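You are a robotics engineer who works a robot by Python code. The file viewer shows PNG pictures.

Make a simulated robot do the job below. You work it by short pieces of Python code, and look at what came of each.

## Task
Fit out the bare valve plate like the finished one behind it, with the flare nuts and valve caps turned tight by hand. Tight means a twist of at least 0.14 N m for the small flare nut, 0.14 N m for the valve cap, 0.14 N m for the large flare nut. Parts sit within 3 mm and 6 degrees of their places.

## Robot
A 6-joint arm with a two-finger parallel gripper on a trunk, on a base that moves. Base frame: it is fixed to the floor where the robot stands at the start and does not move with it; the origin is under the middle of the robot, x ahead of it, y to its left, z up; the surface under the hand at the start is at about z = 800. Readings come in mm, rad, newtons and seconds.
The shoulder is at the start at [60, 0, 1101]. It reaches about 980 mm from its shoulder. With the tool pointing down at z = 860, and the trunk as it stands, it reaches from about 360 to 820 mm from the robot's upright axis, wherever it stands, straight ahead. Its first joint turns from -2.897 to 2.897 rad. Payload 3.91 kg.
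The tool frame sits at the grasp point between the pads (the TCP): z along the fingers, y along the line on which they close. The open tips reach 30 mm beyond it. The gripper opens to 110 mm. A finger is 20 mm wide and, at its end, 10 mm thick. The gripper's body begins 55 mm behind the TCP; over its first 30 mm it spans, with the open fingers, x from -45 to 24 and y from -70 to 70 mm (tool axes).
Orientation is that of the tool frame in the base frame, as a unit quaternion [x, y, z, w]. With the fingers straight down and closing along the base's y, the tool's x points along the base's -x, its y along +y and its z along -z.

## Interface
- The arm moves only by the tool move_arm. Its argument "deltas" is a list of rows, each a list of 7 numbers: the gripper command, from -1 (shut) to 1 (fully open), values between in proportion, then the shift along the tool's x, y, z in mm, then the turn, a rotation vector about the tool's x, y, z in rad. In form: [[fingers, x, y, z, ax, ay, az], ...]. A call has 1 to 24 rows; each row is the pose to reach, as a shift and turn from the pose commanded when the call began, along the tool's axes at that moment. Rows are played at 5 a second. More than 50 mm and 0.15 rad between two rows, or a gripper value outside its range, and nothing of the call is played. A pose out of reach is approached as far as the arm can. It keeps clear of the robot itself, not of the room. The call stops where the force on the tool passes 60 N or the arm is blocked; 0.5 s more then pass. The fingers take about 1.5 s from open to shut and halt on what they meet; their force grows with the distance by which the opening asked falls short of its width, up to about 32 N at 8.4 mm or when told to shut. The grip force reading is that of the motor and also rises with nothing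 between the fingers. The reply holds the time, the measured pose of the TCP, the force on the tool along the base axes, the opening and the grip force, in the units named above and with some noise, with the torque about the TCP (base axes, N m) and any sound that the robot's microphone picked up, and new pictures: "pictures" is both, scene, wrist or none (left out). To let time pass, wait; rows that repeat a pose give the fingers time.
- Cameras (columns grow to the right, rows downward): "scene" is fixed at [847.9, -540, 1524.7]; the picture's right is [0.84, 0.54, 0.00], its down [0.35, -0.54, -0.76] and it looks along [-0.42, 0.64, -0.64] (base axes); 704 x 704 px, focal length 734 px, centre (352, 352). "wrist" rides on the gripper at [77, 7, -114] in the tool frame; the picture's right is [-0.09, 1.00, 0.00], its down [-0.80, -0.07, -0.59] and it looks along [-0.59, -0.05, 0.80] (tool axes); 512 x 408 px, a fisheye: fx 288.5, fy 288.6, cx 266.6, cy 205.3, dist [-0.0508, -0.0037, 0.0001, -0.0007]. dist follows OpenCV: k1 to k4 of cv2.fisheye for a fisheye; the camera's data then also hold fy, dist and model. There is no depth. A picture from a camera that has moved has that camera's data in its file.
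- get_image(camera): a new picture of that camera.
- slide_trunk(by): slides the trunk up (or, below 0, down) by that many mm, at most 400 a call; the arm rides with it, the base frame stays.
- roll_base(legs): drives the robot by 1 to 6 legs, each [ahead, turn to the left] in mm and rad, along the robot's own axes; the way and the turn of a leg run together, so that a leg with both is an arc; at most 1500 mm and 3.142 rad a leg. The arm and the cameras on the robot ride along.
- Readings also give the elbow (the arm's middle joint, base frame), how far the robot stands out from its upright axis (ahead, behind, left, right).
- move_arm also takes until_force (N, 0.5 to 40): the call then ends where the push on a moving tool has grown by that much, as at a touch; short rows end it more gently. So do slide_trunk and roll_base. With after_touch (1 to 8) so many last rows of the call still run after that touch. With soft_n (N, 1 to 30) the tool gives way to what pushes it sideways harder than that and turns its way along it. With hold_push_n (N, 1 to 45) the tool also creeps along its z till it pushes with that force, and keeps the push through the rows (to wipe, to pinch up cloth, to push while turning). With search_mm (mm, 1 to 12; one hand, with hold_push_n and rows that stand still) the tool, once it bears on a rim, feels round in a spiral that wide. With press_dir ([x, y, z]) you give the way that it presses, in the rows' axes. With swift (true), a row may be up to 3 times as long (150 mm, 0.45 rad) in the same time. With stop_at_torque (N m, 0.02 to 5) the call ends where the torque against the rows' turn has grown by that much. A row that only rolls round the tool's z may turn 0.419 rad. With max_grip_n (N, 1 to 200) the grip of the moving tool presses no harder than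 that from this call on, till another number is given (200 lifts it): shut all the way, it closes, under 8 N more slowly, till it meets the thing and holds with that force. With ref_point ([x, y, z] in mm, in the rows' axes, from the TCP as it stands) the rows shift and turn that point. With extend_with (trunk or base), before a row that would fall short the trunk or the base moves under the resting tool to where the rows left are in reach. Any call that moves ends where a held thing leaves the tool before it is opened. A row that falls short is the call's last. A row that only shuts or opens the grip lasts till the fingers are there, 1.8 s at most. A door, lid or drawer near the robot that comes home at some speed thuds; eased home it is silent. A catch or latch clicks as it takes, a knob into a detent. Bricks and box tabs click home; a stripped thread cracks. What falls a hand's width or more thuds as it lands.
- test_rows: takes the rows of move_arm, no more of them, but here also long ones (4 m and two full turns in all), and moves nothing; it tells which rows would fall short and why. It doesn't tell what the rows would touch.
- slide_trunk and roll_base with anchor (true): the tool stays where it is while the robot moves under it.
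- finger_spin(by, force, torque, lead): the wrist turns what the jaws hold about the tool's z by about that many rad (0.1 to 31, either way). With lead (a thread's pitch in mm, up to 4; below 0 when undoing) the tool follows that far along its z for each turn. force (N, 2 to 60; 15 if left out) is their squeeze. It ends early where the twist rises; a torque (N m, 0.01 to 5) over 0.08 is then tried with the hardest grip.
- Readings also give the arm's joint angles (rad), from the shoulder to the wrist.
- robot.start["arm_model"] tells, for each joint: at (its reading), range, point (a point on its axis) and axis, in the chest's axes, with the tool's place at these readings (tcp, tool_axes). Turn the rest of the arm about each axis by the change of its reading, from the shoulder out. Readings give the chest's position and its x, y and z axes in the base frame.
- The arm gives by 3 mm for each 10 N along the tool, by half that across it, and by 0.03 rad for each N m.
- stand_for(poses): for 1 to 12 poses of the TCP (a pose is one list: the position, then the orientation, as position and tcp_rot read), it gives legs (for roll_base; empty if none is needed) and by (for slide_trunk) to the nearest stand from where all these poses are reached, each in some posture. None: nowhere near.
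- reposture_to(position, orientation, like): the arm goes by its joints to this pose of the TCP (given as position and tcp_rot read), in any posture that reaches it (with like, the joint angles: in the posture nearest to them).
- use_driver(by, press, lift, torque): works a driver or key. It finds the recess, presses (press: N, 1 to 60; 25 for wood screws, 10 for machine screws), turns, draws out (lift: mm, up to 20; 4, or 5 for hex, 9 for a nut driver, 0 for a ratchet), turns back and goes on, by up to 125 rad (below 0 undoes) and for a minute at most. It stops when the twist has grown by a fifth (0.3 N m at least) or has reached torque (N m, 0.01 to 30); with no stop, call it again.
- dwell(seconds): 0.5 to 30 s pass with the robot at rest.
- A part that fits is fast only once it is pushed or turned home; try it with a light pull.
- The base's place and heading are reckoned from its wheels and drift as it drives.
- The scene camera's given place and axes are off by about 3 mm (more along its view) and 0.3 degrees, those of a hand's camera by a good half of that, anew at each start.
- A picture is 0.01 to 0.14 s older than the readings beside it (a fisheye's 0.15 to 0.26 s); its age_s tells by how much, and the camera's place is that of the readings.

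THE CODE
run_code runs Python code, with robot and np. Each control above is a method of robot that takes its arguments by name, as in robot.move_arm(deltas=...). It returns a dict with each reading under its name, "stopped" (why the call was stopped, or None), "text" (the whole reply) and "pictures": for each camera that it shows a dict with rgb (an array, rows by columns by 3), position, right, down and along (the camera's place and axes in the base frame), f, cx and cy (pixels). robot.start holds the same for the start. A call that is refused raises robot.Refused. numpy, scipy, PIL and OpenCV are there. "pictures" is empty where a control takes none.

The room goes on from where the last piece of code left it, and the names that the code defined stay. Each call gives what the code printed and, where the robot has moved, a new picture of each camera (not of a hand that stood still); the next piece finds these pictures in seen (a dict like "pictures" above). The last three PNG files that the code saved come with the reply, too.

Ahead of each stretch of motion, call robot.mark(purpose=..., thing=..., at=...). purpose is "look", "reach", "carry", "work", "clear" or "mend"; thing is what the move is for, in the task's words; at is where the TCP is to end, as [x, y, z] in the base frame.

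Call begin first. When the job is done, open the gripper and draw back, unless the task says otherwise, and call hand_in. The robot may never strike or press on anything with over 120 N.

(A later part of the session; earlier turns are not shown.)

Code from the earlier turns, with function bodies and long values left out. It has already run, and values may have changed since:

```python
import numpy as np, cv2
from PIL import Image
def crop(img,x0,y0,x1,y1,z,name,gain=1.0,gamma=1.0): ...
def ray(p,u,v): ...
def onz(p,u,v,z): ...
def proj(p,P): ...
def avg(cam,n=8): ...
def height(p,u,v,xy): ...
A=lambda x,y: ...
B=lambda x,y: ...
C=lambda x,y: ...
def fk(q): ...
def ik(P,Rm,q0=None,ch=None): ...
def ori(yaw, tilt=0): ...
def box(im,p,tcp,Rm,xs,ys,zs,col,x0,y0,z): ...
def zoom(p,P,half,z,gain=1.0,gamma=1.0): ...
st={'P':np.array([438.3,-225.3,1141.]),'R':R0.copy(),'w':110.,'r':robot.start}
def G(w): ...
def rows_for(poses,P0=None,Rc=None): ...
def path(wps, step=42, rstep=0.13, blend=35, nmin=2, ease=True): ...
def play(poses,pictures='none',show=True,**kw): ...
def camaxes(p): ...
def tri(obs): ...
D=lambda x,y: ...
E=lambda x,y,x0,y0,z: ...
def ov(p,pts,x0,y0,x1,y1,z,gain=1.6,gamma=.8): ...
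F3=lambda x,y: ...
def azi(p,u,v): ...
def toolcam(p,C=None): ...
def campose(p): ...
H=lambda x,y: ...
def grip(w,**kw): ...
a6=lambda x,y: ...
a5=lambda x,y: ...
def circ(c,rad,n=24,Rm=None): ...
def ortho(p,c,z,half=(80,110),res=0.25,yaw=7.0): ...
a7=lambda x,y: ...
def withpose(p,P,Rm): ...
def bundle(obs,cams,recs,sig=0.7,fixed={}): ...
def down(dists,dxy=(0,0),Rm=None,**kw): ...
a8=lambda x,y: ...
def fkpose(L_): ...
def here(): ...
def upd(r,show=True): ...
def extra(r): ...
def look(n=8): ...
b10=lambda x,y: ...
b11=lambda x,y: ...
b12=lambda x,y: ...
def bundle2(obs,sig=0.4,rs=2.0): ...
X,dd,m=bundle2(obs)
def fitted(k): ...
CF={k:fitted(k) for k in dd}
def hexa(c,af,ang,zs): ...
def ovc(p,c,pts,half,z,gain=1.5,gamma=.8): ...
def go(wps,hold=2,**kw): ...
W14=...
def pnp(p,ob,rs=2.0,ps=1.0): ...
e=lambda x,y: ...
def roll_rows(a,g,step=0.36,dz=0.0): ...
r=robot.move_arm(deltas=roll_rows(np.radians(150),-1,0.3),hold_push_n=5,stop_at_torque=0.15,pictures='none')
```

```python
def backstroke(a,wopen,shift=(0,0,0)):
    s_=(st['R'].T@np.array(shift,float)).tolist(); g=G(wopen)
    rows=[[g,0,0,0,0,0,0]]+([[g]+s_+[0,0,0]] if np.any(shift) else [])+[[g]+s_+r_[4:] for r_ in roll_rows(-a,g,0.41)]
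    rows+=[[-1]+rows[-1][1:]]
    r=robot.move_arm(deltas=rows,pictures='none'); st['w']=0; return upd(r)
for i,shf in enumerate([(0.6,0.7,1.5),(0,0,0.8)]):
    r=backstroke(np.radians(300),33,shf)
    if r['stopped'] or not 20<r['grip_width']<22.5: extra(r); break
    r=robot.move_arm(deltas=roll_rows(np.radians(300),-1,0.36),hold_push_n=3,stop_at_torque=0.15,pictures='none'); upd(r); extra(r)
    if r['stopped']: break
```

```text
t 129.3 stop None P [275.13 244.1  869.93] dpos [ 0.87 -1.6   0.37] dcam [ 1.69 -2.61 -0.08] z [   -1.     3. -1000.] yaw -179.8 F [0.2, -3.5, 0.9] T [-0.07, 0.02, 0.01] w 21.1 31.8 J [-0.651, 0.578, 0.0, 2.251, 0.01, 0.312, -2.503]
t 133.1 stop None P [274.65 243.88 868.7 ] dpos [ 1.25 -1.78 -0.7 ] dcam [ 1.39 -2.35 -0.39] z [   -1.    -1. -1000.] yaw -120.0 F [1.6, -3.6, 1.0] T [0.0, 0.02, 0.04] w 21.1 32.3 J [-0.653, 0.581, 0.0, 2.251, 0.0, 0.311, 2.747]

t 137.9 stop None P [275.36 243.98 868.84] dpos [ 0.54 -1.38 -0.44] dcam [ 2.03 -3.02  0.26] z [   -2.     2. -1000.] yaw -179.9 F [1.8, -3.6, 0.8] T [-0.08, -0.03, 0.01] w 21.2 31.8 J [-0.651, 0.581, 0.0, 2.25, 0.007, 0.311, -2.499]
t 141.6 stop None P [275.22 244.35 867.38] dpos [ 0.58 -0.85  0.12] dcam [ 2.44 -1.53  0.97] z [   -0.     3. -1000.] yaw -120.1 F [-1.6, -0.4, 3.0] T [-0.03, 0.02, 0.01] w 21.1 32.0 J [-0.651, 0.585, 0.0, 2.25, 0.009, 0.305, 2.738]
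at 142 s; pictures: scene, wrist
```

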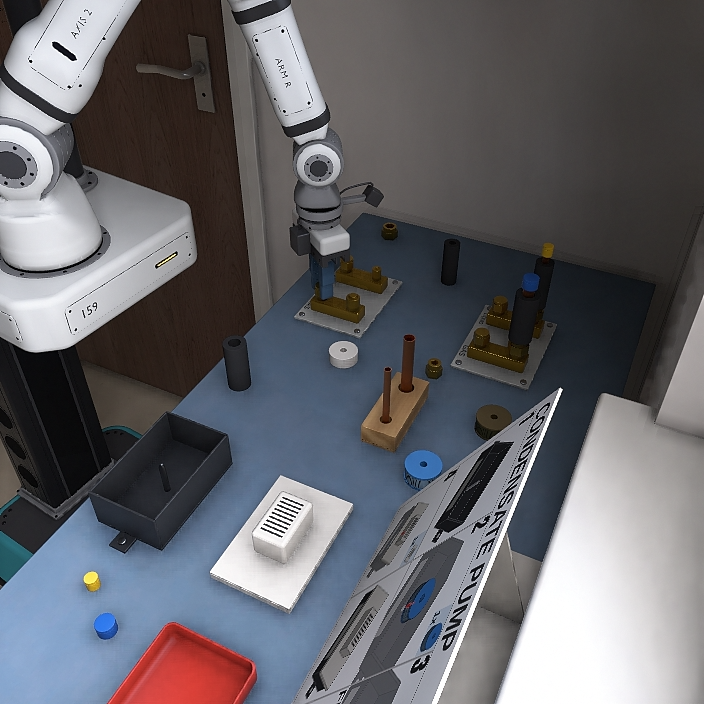

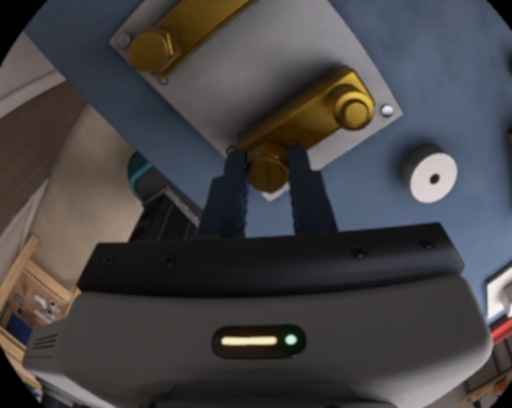

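```python
r=backstroke(np.radians(300),33,(0,-0.3,0.8))
r=robot.move_arm(deltas=[[-1,0,0,0,0,0,a] for a in np.arange(1,25)*0.16],hold_push_n=3,stop_at_torque=0.1,pictures='none'); upd(r); extra(r)
```

```text
t 146.1 stop None P [275.   243.44 866.43] dpos [ 0.6  -0.64  1.17] dcam [ 0.93 -2.31  1.8 ] z [    1.     3. -1000.] yaw -179.7 F [0.3, -2.7, -0.4] T [-0.08, -0.02, 0.0] w 21.2 32.2 J [-0.651, 0.586, 0.0, 2.253, 0.003, 0.3, -2.498]
t 151.3 stop None P [274.11 243.99 865.31] dpos [-0.11 -1.99  0.09] dcam [ 0.82 -0.37  1.33] z [   -2.    -1. -1000.] yaw -39.7 F [-2.4, -1.4, 0.7] T [-0.01, -0.03, 0.06] w 21.2 31.9 J [-0.653, 0.59, 0.0, 2.25, 0.003, 0.304, 1.344]
at 151 s; pictures: scene, wrist
```

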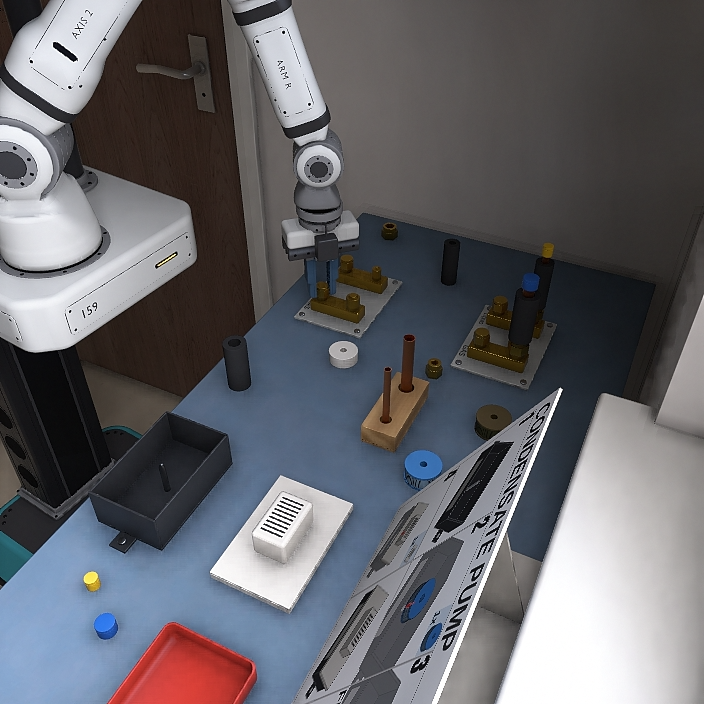

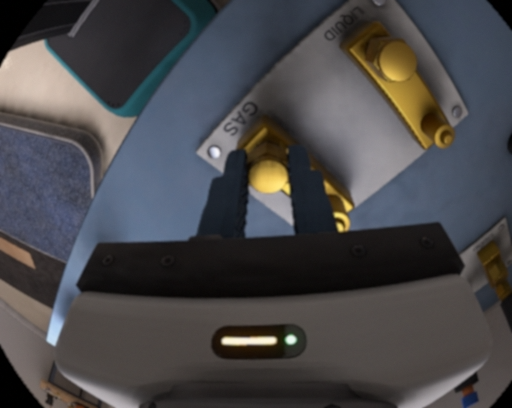

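```python
r=robot.move_arm(deltas=[[-1,0,0,0,0,0,a] for a in np.arange(1,22)*0.07],hold_push_n=3,stop_at_torque=0.16,pictures='none'); upd(r); extra(r)
```

```text
t 155.9 stop None P [274.9  243.78 864.61] dpos [-0.4  -1.68  0.39] dcam [ 2.75 -1.24  2.25] z [   -1.     1. -1000.] yaw -124.4 F [0.3, 0.4, 3.9] T [-0.01, 0.03, 0.01] w 21.1 32.0 J [-0.651, 0.592, 0.0, 2.25, 0.005, 0.3, 2.817]
at 156 s; pictures: scene, wrist
```

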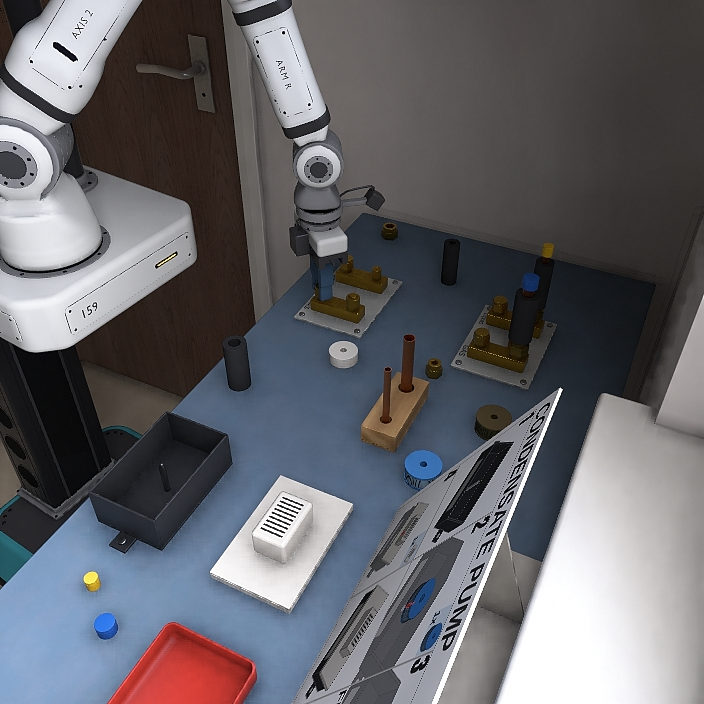

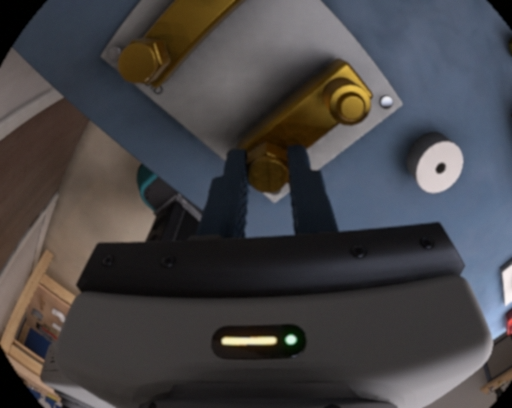

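```python
W15=look(4)
print('top z',onz(W15,267.8,175.6,849), st['P'])
r=backstroke(np.radians(180),33,(0,0,0.8))
r=robot.move_arm(deltas=[[-1,0,0,0,0,0,a] for a in np.arange(1,25)*0.08],hold_push_n=3,stop_at_torque=0.18,pictures='none'); upd(r); extra(r)
```

```text
top z [274.82 243.47 849.  ] [274.9  243.78 864.61]
t 159.5 stop None P [275.7  244.23 864.36] dpos [-0.3  -0.83  0.24] dcam [ 0.23 -3.42  0.59] z [   -2.     4. -1000.] yaw 55.8 F [-2.1, 1.7, 0.6] T [0.02, 0.06, 0.02] w 21.2 32.0 J [-0.649, 0.593, 0.0, 2.248, 0.016, 0.3, -0.34]
t 161.1 stop stopped in row 4: the torque grew by the amount asked; the commanded pose is now the measured one P [274.91 244.29 864.08] dpos [ 0.59 -1.09  0.52] dcam [ 0.11 -2.57  0.98] z [   -2.     4. -1000.] yaw 40.8 F [-0.4, 0.2, 0.2] T [0.03, 0.0, -0.18] w 21.1 32.3 J [-0.651, 0.593, 0.0, 2.25, 0.014, 0.298, -0.075]
stopped in row 4: the torque grew by the amount asked; the commanded pose is now the measured one
at 161 s; pictures: scene, wrist
```

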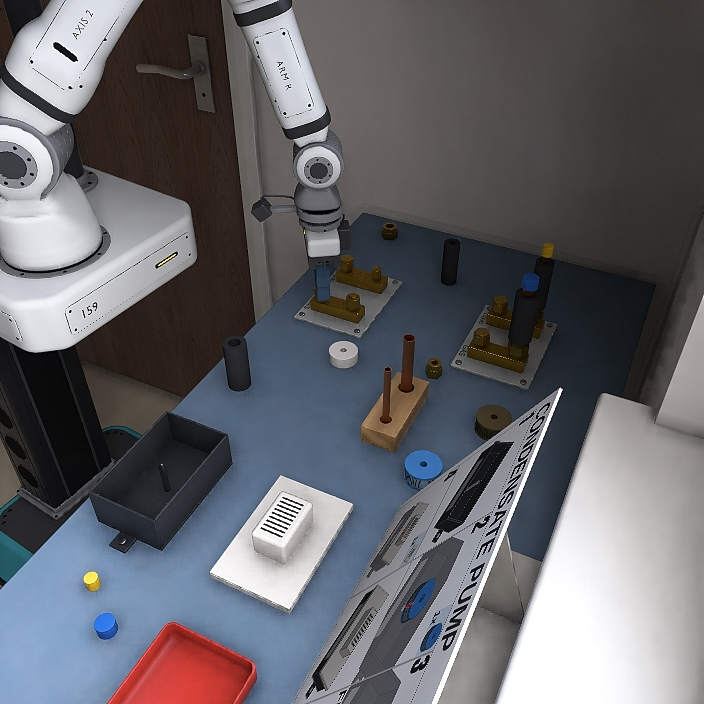

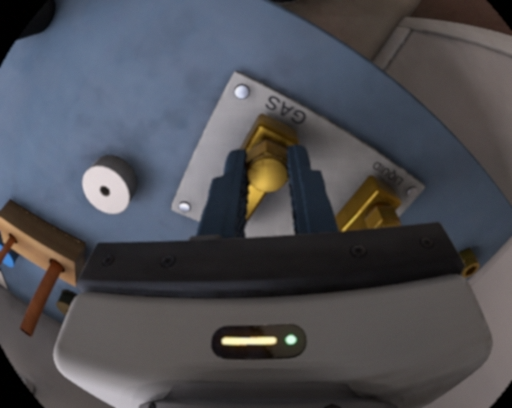

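```python
for i in range(8):
    r=robot.move_arm(deltas=[[-1,0,0,0,0,0,0.02]],pictures='none'); upd(r)
    if r['ft_torque'][2]>0.23: break
```

```text
t 161.5 stop None P [274.98 244.19 864.08] dpos [ 0.52 -0.89  0.52] dcam [ 0.51 -1.97  1.23] z [   -2.     3. -1000.] yaw 40.8 F [0.0, 0.1, -0.2] T [-0.02, 0.0, 0.17] w 21.1 32.4 J [-0.651, 0.593, 0.0, 2.25, 0.012, 0.298, -0.072]
t 161.9 stop None P [274.95 244.19 864.04] dpos [ 0.55 -0.99  0.56] dcam [ 0.02 -2.1   1.67] z [   -2.     3. -1000.] yaw 39.6 F [-0.8, -0.1, 0.6] T [0.01, -0.04, 0.21] w 21.1 31.3 J [-0.651, 0.593, 0.0, 2.25, 0.012, 0.298, -0.051]
t 162.3 stop None P [274.95 244.19 864.04] dpos [ 0.55 -0.99  0.56] dcam [ 0.17 -2.8   1.47] z [   -2.     3. -1000.] yaw 38.4 F [-0.4, 0.1, 0.4] T [0.0, -0.01, 0.25] w 21.1 32.2 J [-0.651, 0.593, 0.0, 2.25, 0.012, 0.298, -0.031]
at 162 s; pictures: scene, wrist
```

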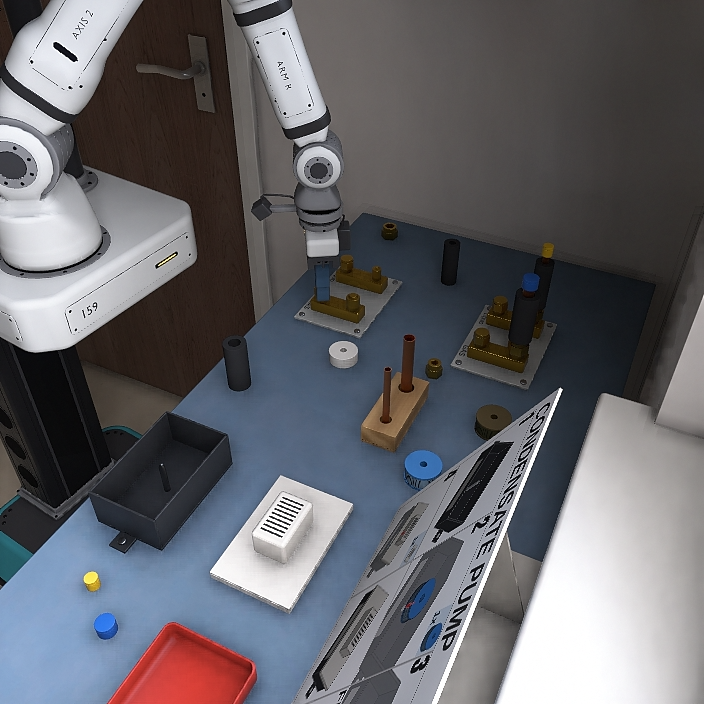

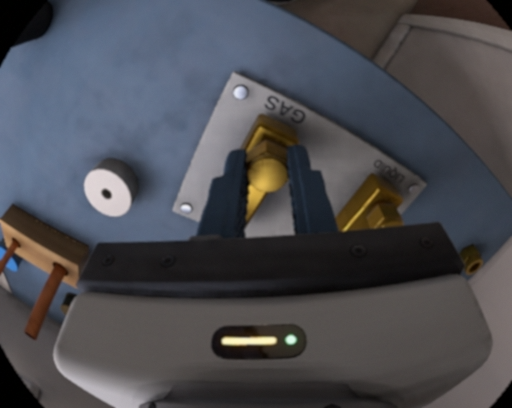

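```python
robot.mark(purpose='clear',thing='valve cap',at=[275,244,900])
W16=look(4)
r=grip(34)
robot.mark(purpose='reach',thing='large pipe',at=[498.4,126.8,903])
P=st['P'].copy()
r=go([([P[0],P[1],915],ori(38),34),([440,158,975],ori(22),36),([498.4,126.8,962],ori(20),36)],blend=28)
W17=look(8)
pts=np.vstack([circ([498.4,126.8,918],8,12),circ([498.4,126.8,829.4],11,12),circ([506.5,58,918],4.8,8),circ([506.5,58,829.4],7.5,8)])
Image.fromarray(ov(W17,pts,120,40,380,230,4,1.3,0.8)).save('a.png')
```

```text
t 163.0 stop None P [274.95 244.16 864.02] dpos [ 0.65 -0.86  0.28] dcam [ 1.51 -2.73  0.1 ] z [   -2.     3. -1000.] yaw 38.0 F [-0.03, 0.23, 0.01] T [0.0, 0.02, 0.01] w 33.9 0.1 J [-0.651, 0.593, 0.0, 2.25, 0.012, 0.298, -0.023]
t 165.6 stop None P [498.39 125.19 961.62] dpos [ 1.21 -1.29  0.78] dcam [ 0.67 -2.89  1.93] z [    1.     0. -1000.] yaw 19.9 F [-0.07, 0.09, -0.27] T [-0.02, -0.05, -0.01] w 35.0 0.1 J [-0.225, 0.632, 0.0, 1.724, 0.0, 0.785, -0.122]
at 166 s; pictures: scene, wrist, a.png
```

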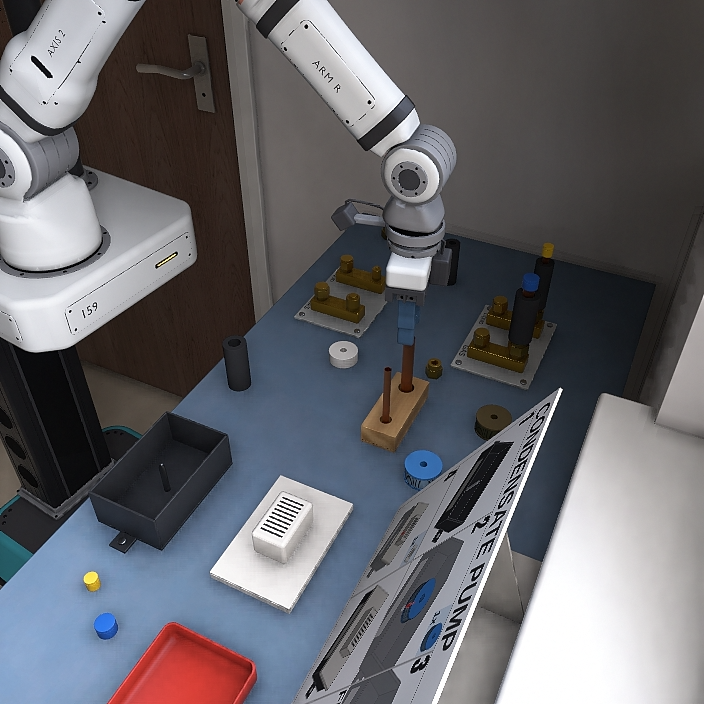

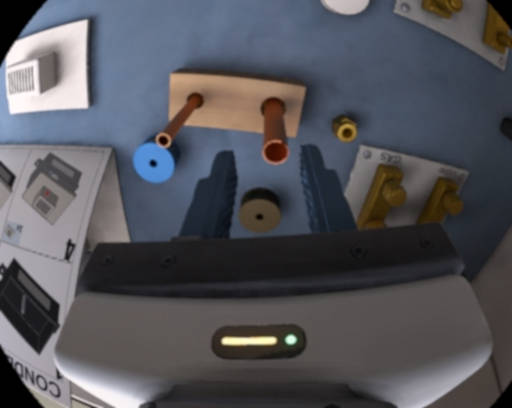

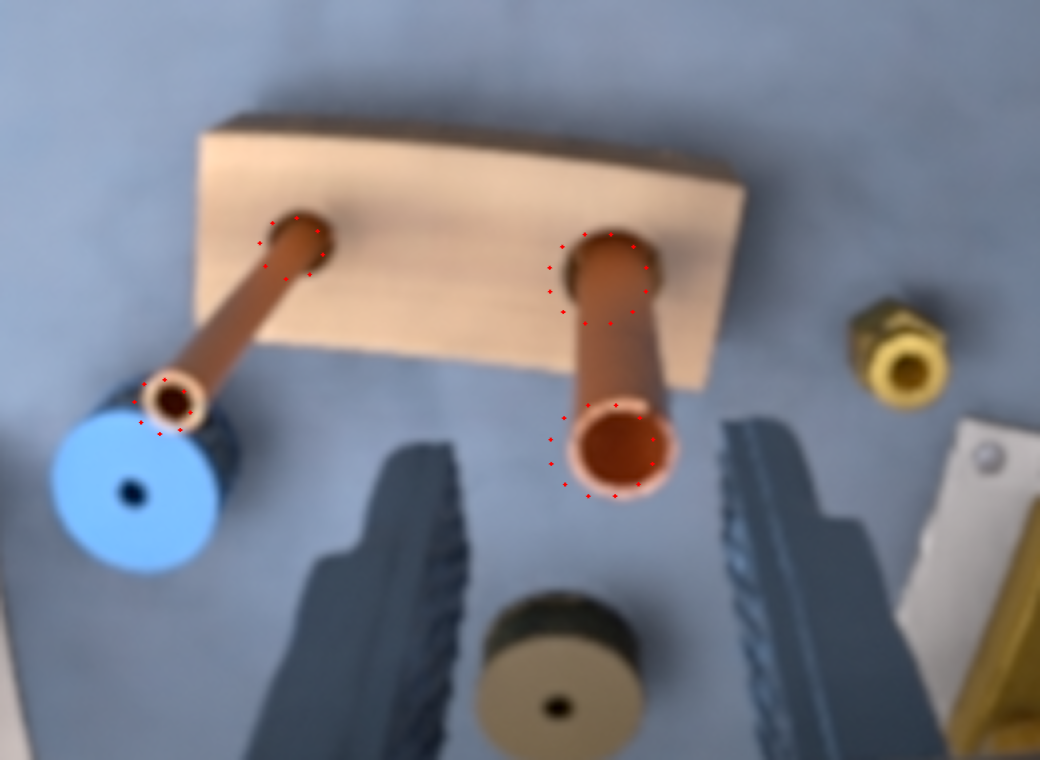

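```python
e=lambda x,y:E(x,y,120,40,4)
Image.fromarray(ov(W16,[],0,190,110,350,7,1.3,0.8)).save('a.png')
Image.fromarray(ov(W14,[],0,210,110,340,7,1.3,0.8)).save('b.png')
for z in (916,918,920): print(z,onz(W17,*e(622,449),z),onz(W17,*e(174,401),z), np.linalg.norm(onz(W17,*e(568,449),z)-onz(W17,*e(677,449),z)))
for z in (828,830): print(z,onz(W17,*e(612,275),z),onz(W17,*e(302,243),z))
print('nutS',tri([(W17,*e(908,371)),(CF['W5'],*a5(387,774))]))
```

```text
916 [498.16 130.03 916.  ] [506.14  59.4  916.  ] 16.753423980132087
918 [497.24 129.72 918.  ] [505.12  59.98 918.  ] 16.543981686090063
920 [496.32 129.41 920.  ] [504.1   60.55 920.  ] 16.334539392048068
828 [497.07 129.79 828.  ] [505.2   60.12 828.  ]
830 [496.48 129.59 830.  ] [504.55  60.49 830.  ]
nutS (array([501.31, 205.23, 822.64]), [[0.0, -0.0], [0.0, 0.0]])
at 166 s; pictures: a.png, b.png
```

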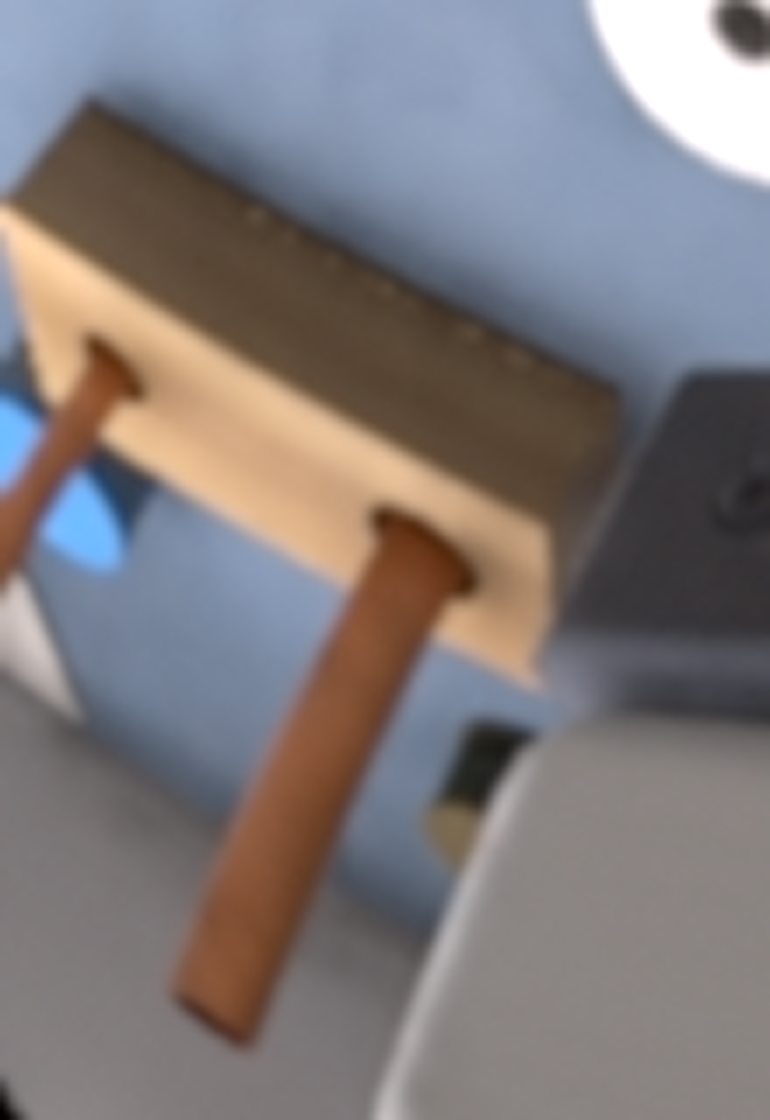

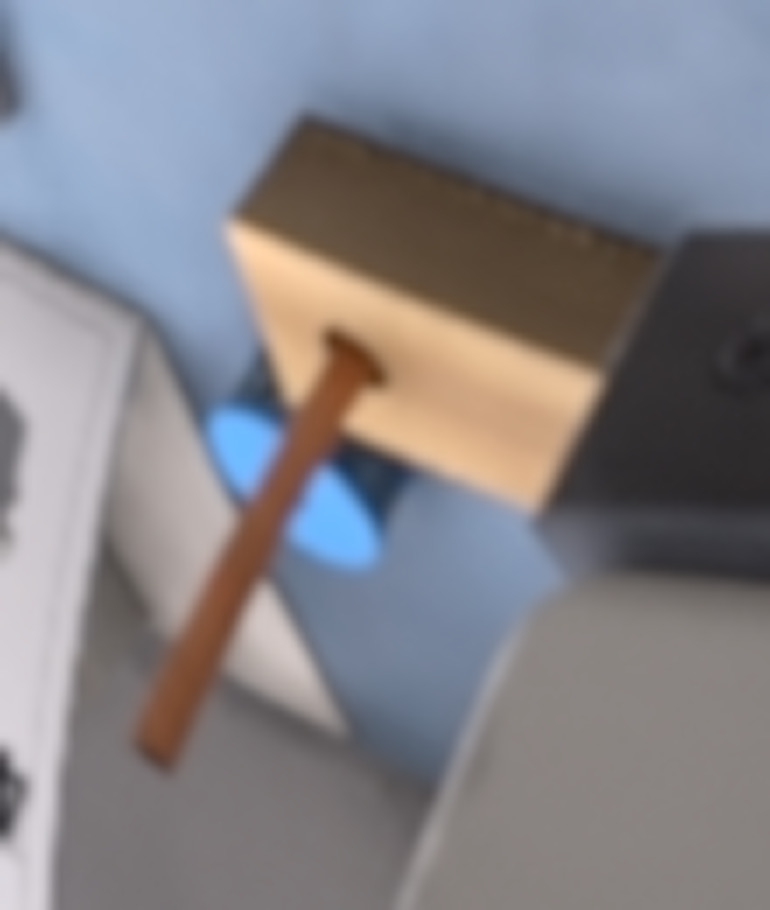

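```python
print(tri([(W17,*e(622,449)),(W16,*E(213,1018,0,190,7))]),tri([(W17,*e(174,401)),(W14,*E(153,753,0,210,7))]))
r=go([([497,129.6,940],ori(20),34),([497,129.6,905],ori(20),30)],step=22,blend=8)
W18=look(6)
T=toolcam(W18)
pts=np.vstack([circ([497,129.7,918],8,12),circ([497,129.7,829.4],11,12)])
Image.fromarray(ov(W18,pts,200,90,340,250,6,1.5,0.8)).save('a.png')
```

```text
(array([496.51, 127.4 , 917.15]), [[-3.4, -2.5], [1.8, 2.1]]) (array([505.62,  59.11, 916.58]), [[-0.6, -0.4], [0.3, 0.3]])
t 167.1 stop None P [497.59 129.82 905.37] dpos [ 1.11 -1.72  0.13] dcam [-0.32 -2.03  1.51] z [    1.    -1. -1000.] yaw 20.0 F [0.23, -0.25, 0.1] T [-0.01, -0.02, 0.04] w 30.2 0.0 J [-0.234, 0.726, 0.0, 1.738, -0.002, 0.677, -0.113]
at 167 s; pictures: scene, wrist, a.png
```

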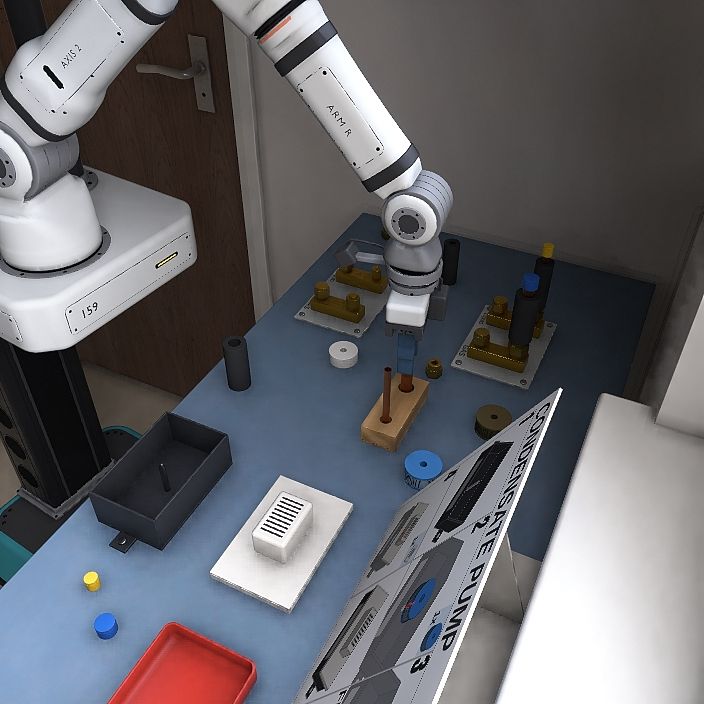

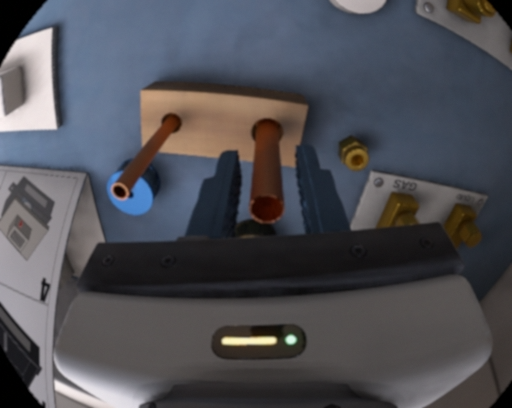

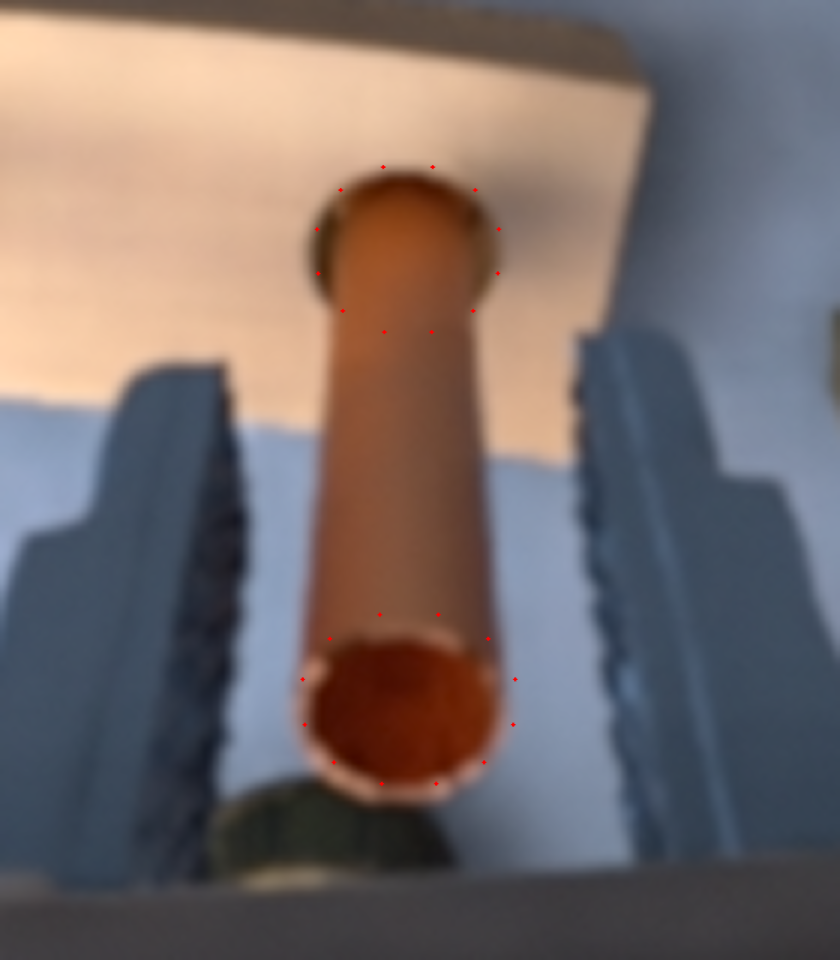

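```python
r=grip(0)
W19=look(4)
if 13.5<r['grip_width']<17:
    robot.mark(purpose='carry',thing='large pipe',at=[330.9,249.8,940])
    P=st['P'].copy(); PgripL=P.copy()
    ps=[(P+[0,0,d],st['R'],0) for d in (4,11,20,31,45)]
    st0=dict(st); st['P']=P+[0,0,45]
    ps+=path([(P+[0,0,72],ori(20),0),([345,240,980],ori(20),0),([330.9,249.8,962],ori(20),0)],blend=22)[0:]
    st.update(st0); ps+=[ps[-1]]*2
    r=play(ps)
    W20=look(8)
    pts=np.vstack([[X[k] for k in ('s1','c1','s4','c4','gn','ln','lcap','s2','c2','s3','c3')]])
    Image.fromarray(ov(W20,pts,190,30,430,240,5,1.3,0.8)).save('a.png')
```

```text
t 167.9 stop None P [497.59 129.82 905.37] dpos [ 1.31 -1.72 -0.07] dcam [-0.12 -2.03  1.31] z [    1.    -1. -1000.] yaw 20.0 F [0.08, -0.19, 0.09] T [0.02, 0.0, -0.02] w 14.7 32.2 J [-0.234, 0.726, 0.0, 1.738, -0.002, 0.677, -0.113]
t 171.2 stop None P [330.44 250.07 961.47] dpos [ 1.16 -0.77  0.83] dcam [ 0.18 -1.83  2.3 ] z [   -2.    -1. -1000.] yaw 19.9 F [-0.17, -0.14, -0.48] T [0.01, 0.01, 0.0] w 14.6 31.8 J [-0.588, 0.44, 0.0, 2.086, 0.0, 0.618, 0.241]
at 171 s; pictures: scene, wrist, a.png
```

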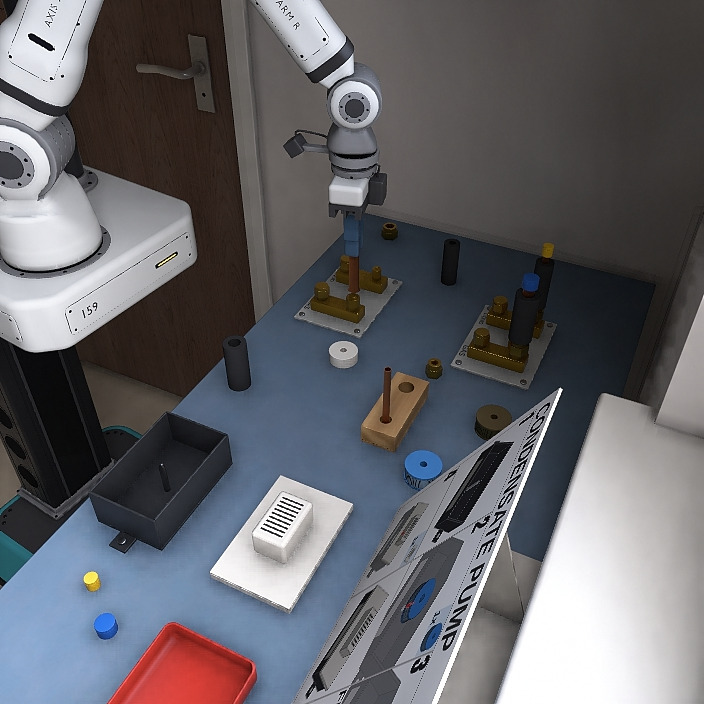

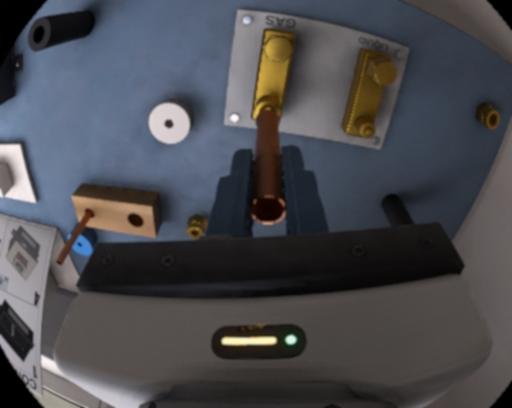

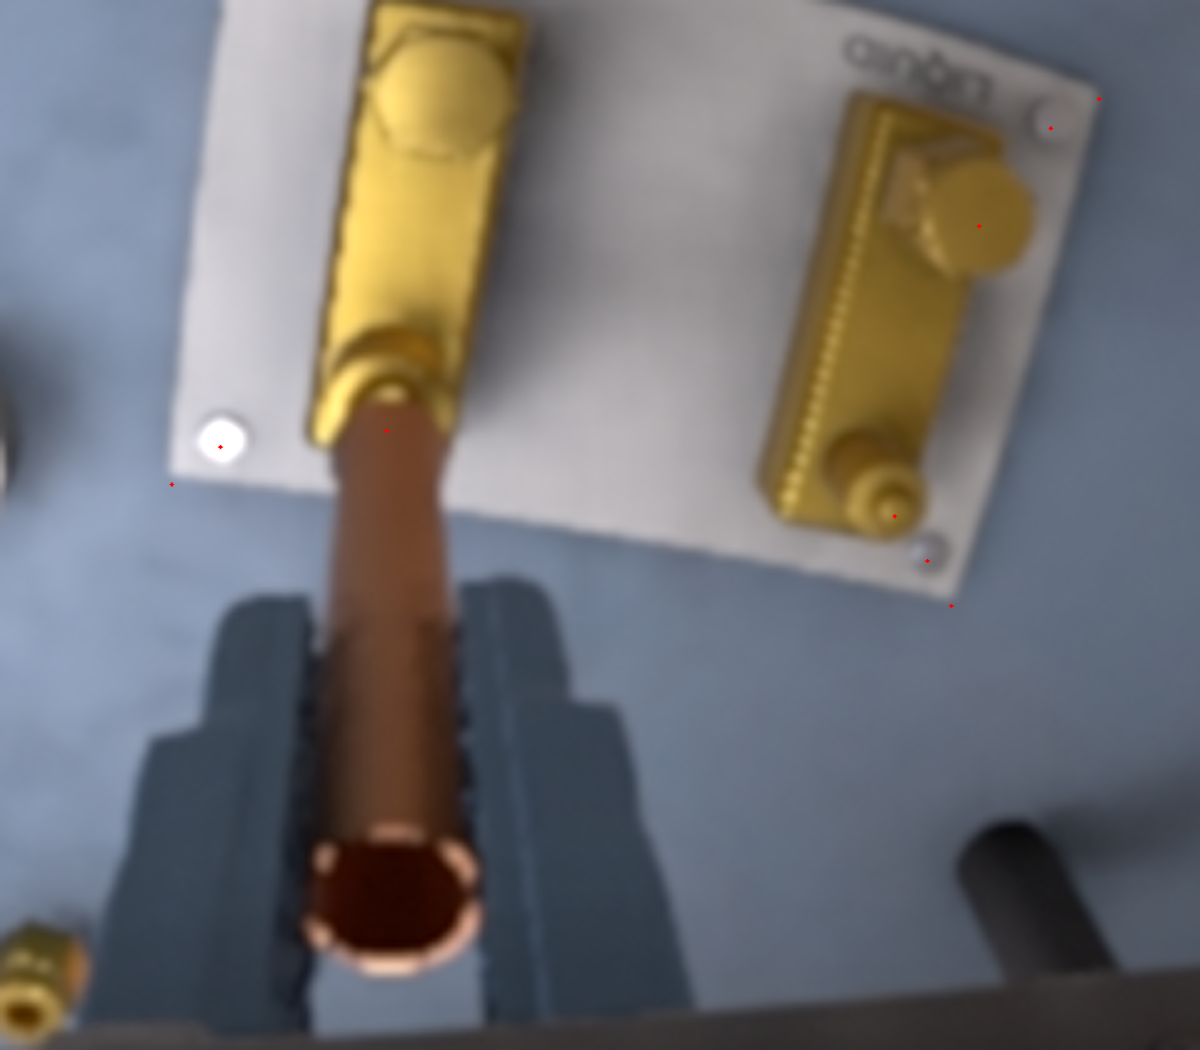

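```python
e=lambda x,y:E(x,y,190,30,5)
Wf=pnp(W20,dict(c2=e(168,476),s2=e(222,439),c4=e(1100,89),s4=e(1052,119),lcap=e(978,217),c3=e(954,601),s3=e(929,552),ln=e(895,509)))
Pf,Rf=campose(Wf); T=toolcam(W20)
print(Pf)
for z in (-14,-12.5,-11): print('top',onz(T,*e(392,900),z),np.linalg.norm(onz(T,*e(306,900),z)-onz(T,*e(480,900),z)))
for z in (94,97,100): print('bot',onz(T,*e(390,455),z),np.linalg.norm(onz(T,*e(332,455),z)-onz(T,*e(448,455),z)),'near',onz(T,*e(390,401),z))
print('hole at grip',onz(toolcam(W18),*E(402,250,200,90,6),76))
S3=avg('scene',16)
Image.fromarray(ov(S3,[],330,240,380,320,13,1.8,0.8)).save('a.png')
Image.fromarray(ov(W20,[],240,80,296,140,16,1.3,0.8)).save('b.png')
```

```text
pnp [ 1.44  0.61 -0.3  -0.54 -1.22 -0.75] res [ 0.5  0.1 -0.6  0.  -0.1  0.3 -0.1  0.2  0.4 -0.1 -0.3 -0.4 -0.1  0.3
  0.1 -0.3]
[331.89 250.68 961.18]
top [ -0.07   0.15 -14.  ] 15.248387949148663
top [ -1.21   0.06 -12.5 ] 15.476141389405445
top [ -2.35  -0.03 -11.  ] 15.703894829662229
bot [ 2.39  0.45 94.  ] 17.61725494775033 near [11.16  1.22 94.  ]
bot [ 1.33  0.36 97.  ] 17.870829480405625 near [10.22  1.14 97.  ]
bot [  0.27   0.28 100.  ] 18.12440401306092 near [  9.29   1.07 100.  ]
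hole at grip [ 0.73 -0.46 76.  ]
at 171 s; pictures: a.png, b.png
```

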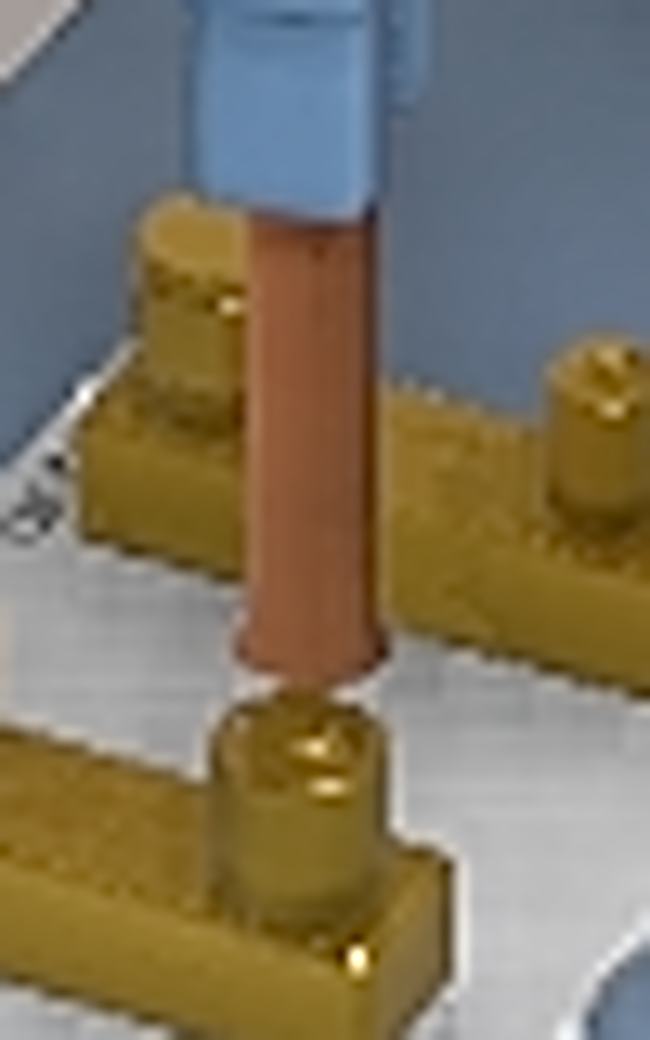

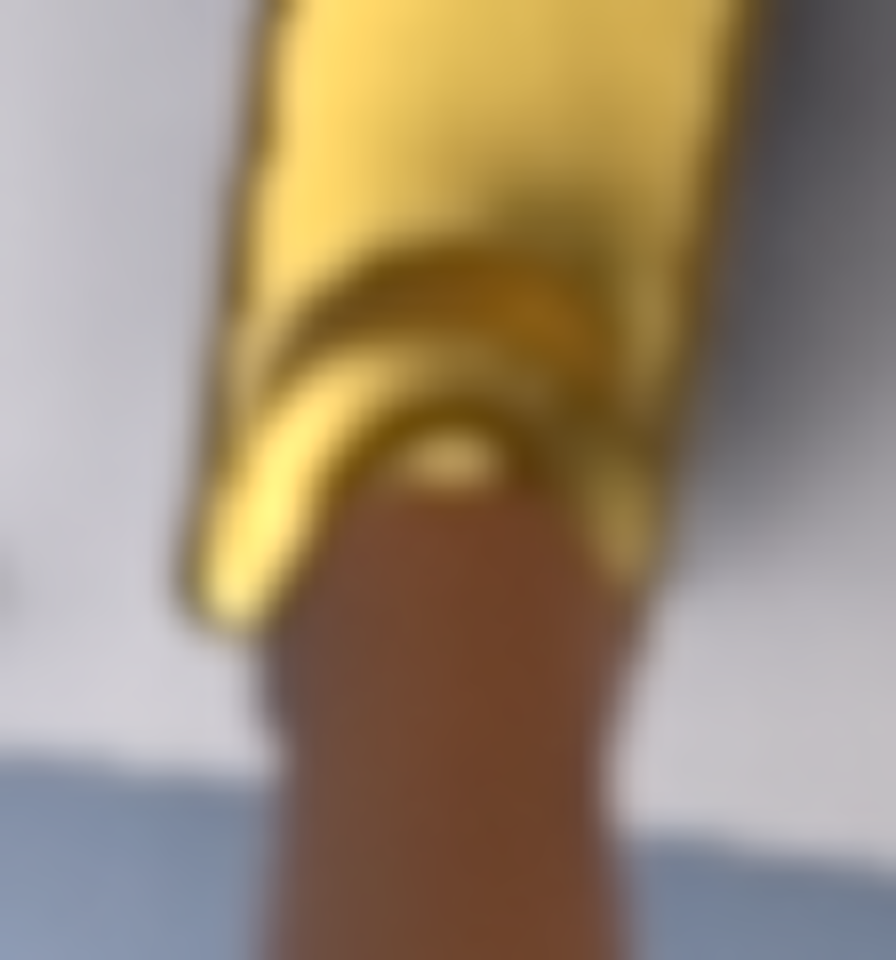

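```python
P=st['P'].copy()
r=play([(P+[-1.2,-0.45,-2],ori(20),0),(P+[-1.75,-0.65,-4],ori(20),0)]+[(P+[-1.75,-0.65,-4],ori(20),0)]*2)
S3=avg('scene',16); W21=look(8)
Image.fromarray(np.hstack([ov(S3,[],338,275,370,320,20,1.8,0.8)[:896],ov(W21,[],248,80,288,136,16,1.3,0.8)])).save('a.png')
```

```text
t 172.2 stop None P [329.51 250.24 958.02] dpos [-0.91 -1.44  0.08] dcam [ 0.75 -2.46  0.59] z [    0.    -1. -1000.] yaw 19.9 F [0.01, 0.28, -1.05] T [0.02, 0.0, -0.01] w 14.6 31.5 J [-0.59, 0.445, 0.0, 2.091, -0.002, 0.606, 0.244]
at 172 s; pictures: scene, wrist, a.png
```

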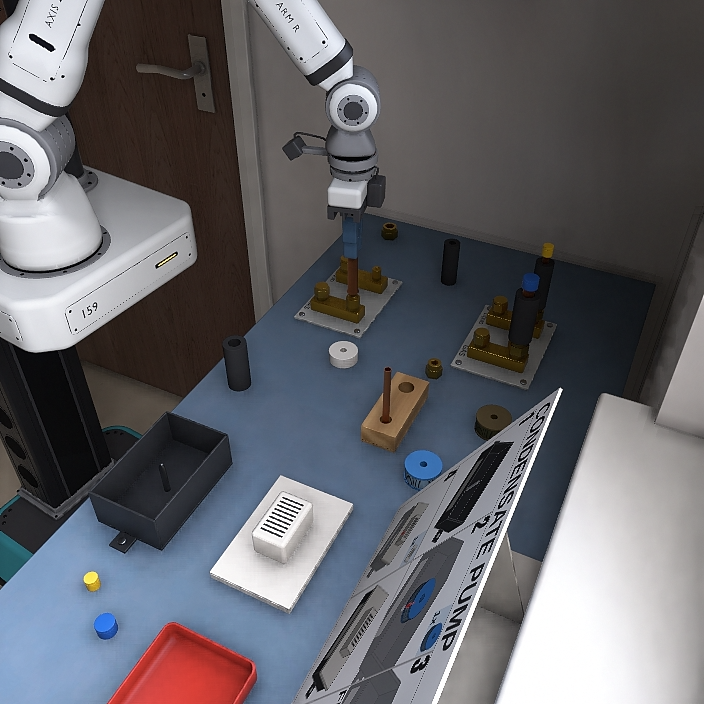

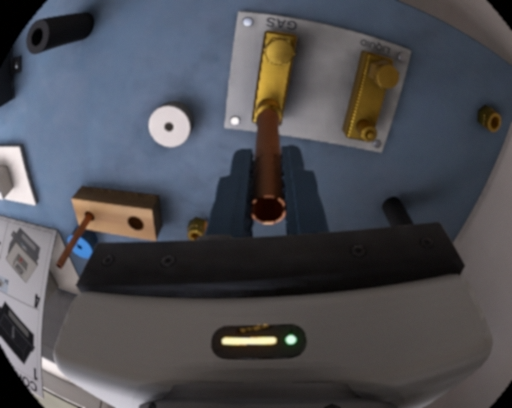

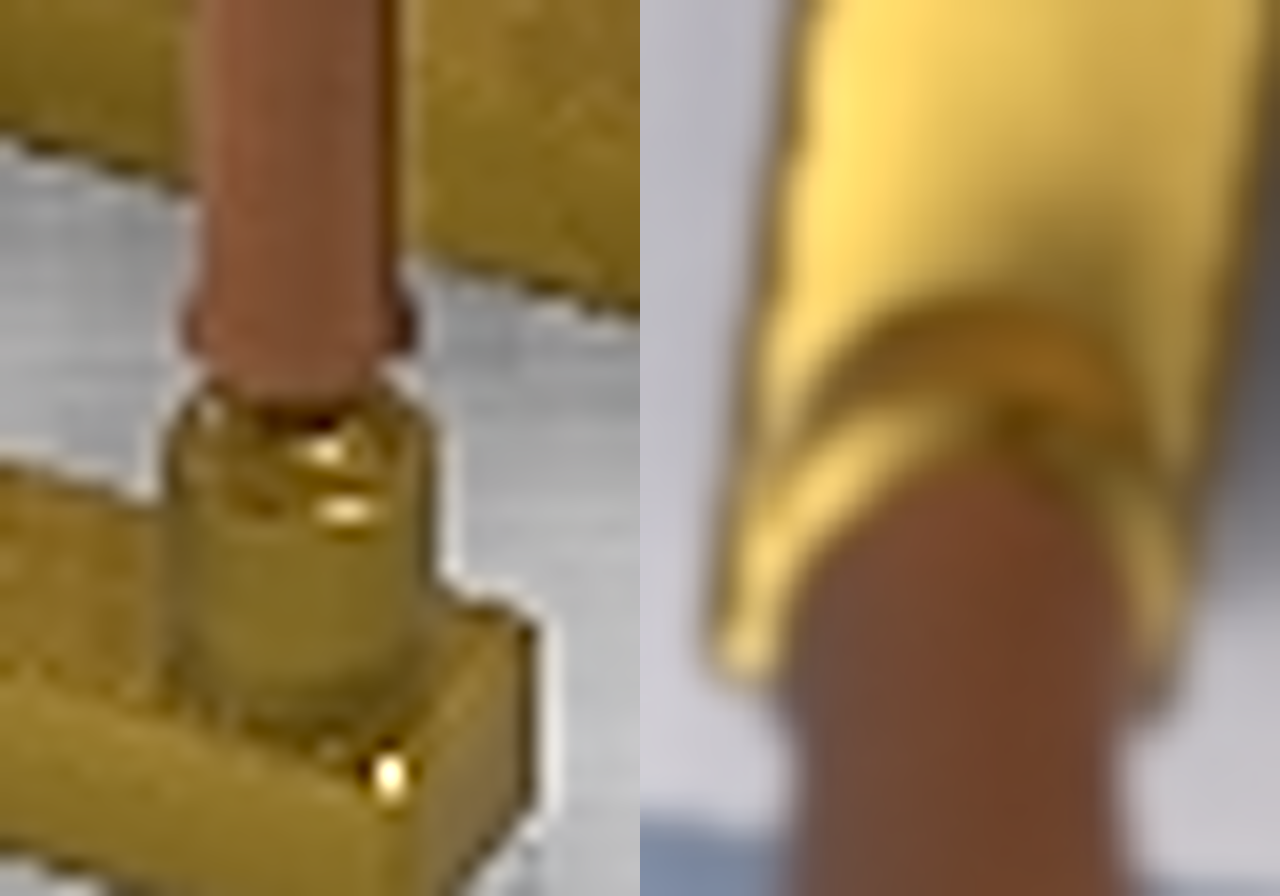

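```python
r=down([2,3.5]+list(np.arange(4.7,16,1.0)),until_force=3); extra(r)
S3=avg('scene',12); W21=look(6)
Image.fromarray(np.hstack([ov(S3,[],338,275,370,320,20,1.8,0.8)[:896],ov(W21,[],248,80,288,136,16,1.3,0.8)])).save('a.png')
```

```text
t 175.3 stop stopped in row 13: the force on the tool changed by as much as was asked; the commanded pose now lies on the row's line, as far along as the tool got P [329.37 250.43 947.49] dpos [ 1.03 -2.13 -0.39] dcam [-1.37 -2.31  0.6 ] z [    1.     0. -1000.] yaw 19.9 F [0.5, 0.4, 1.0] T [-0.01, -0.01, 0.01] w 14.6 32.1 J [-0.59, 0.466, 0.0, 2.096, 0.0, 0.579, 0.243]
stopped in row 13: the force on the tool changed by as much as was asked; the commanded pose now lies on the row's line, as far along as the tool got
at 175 s; pictures: scene, wrist, a.png
```

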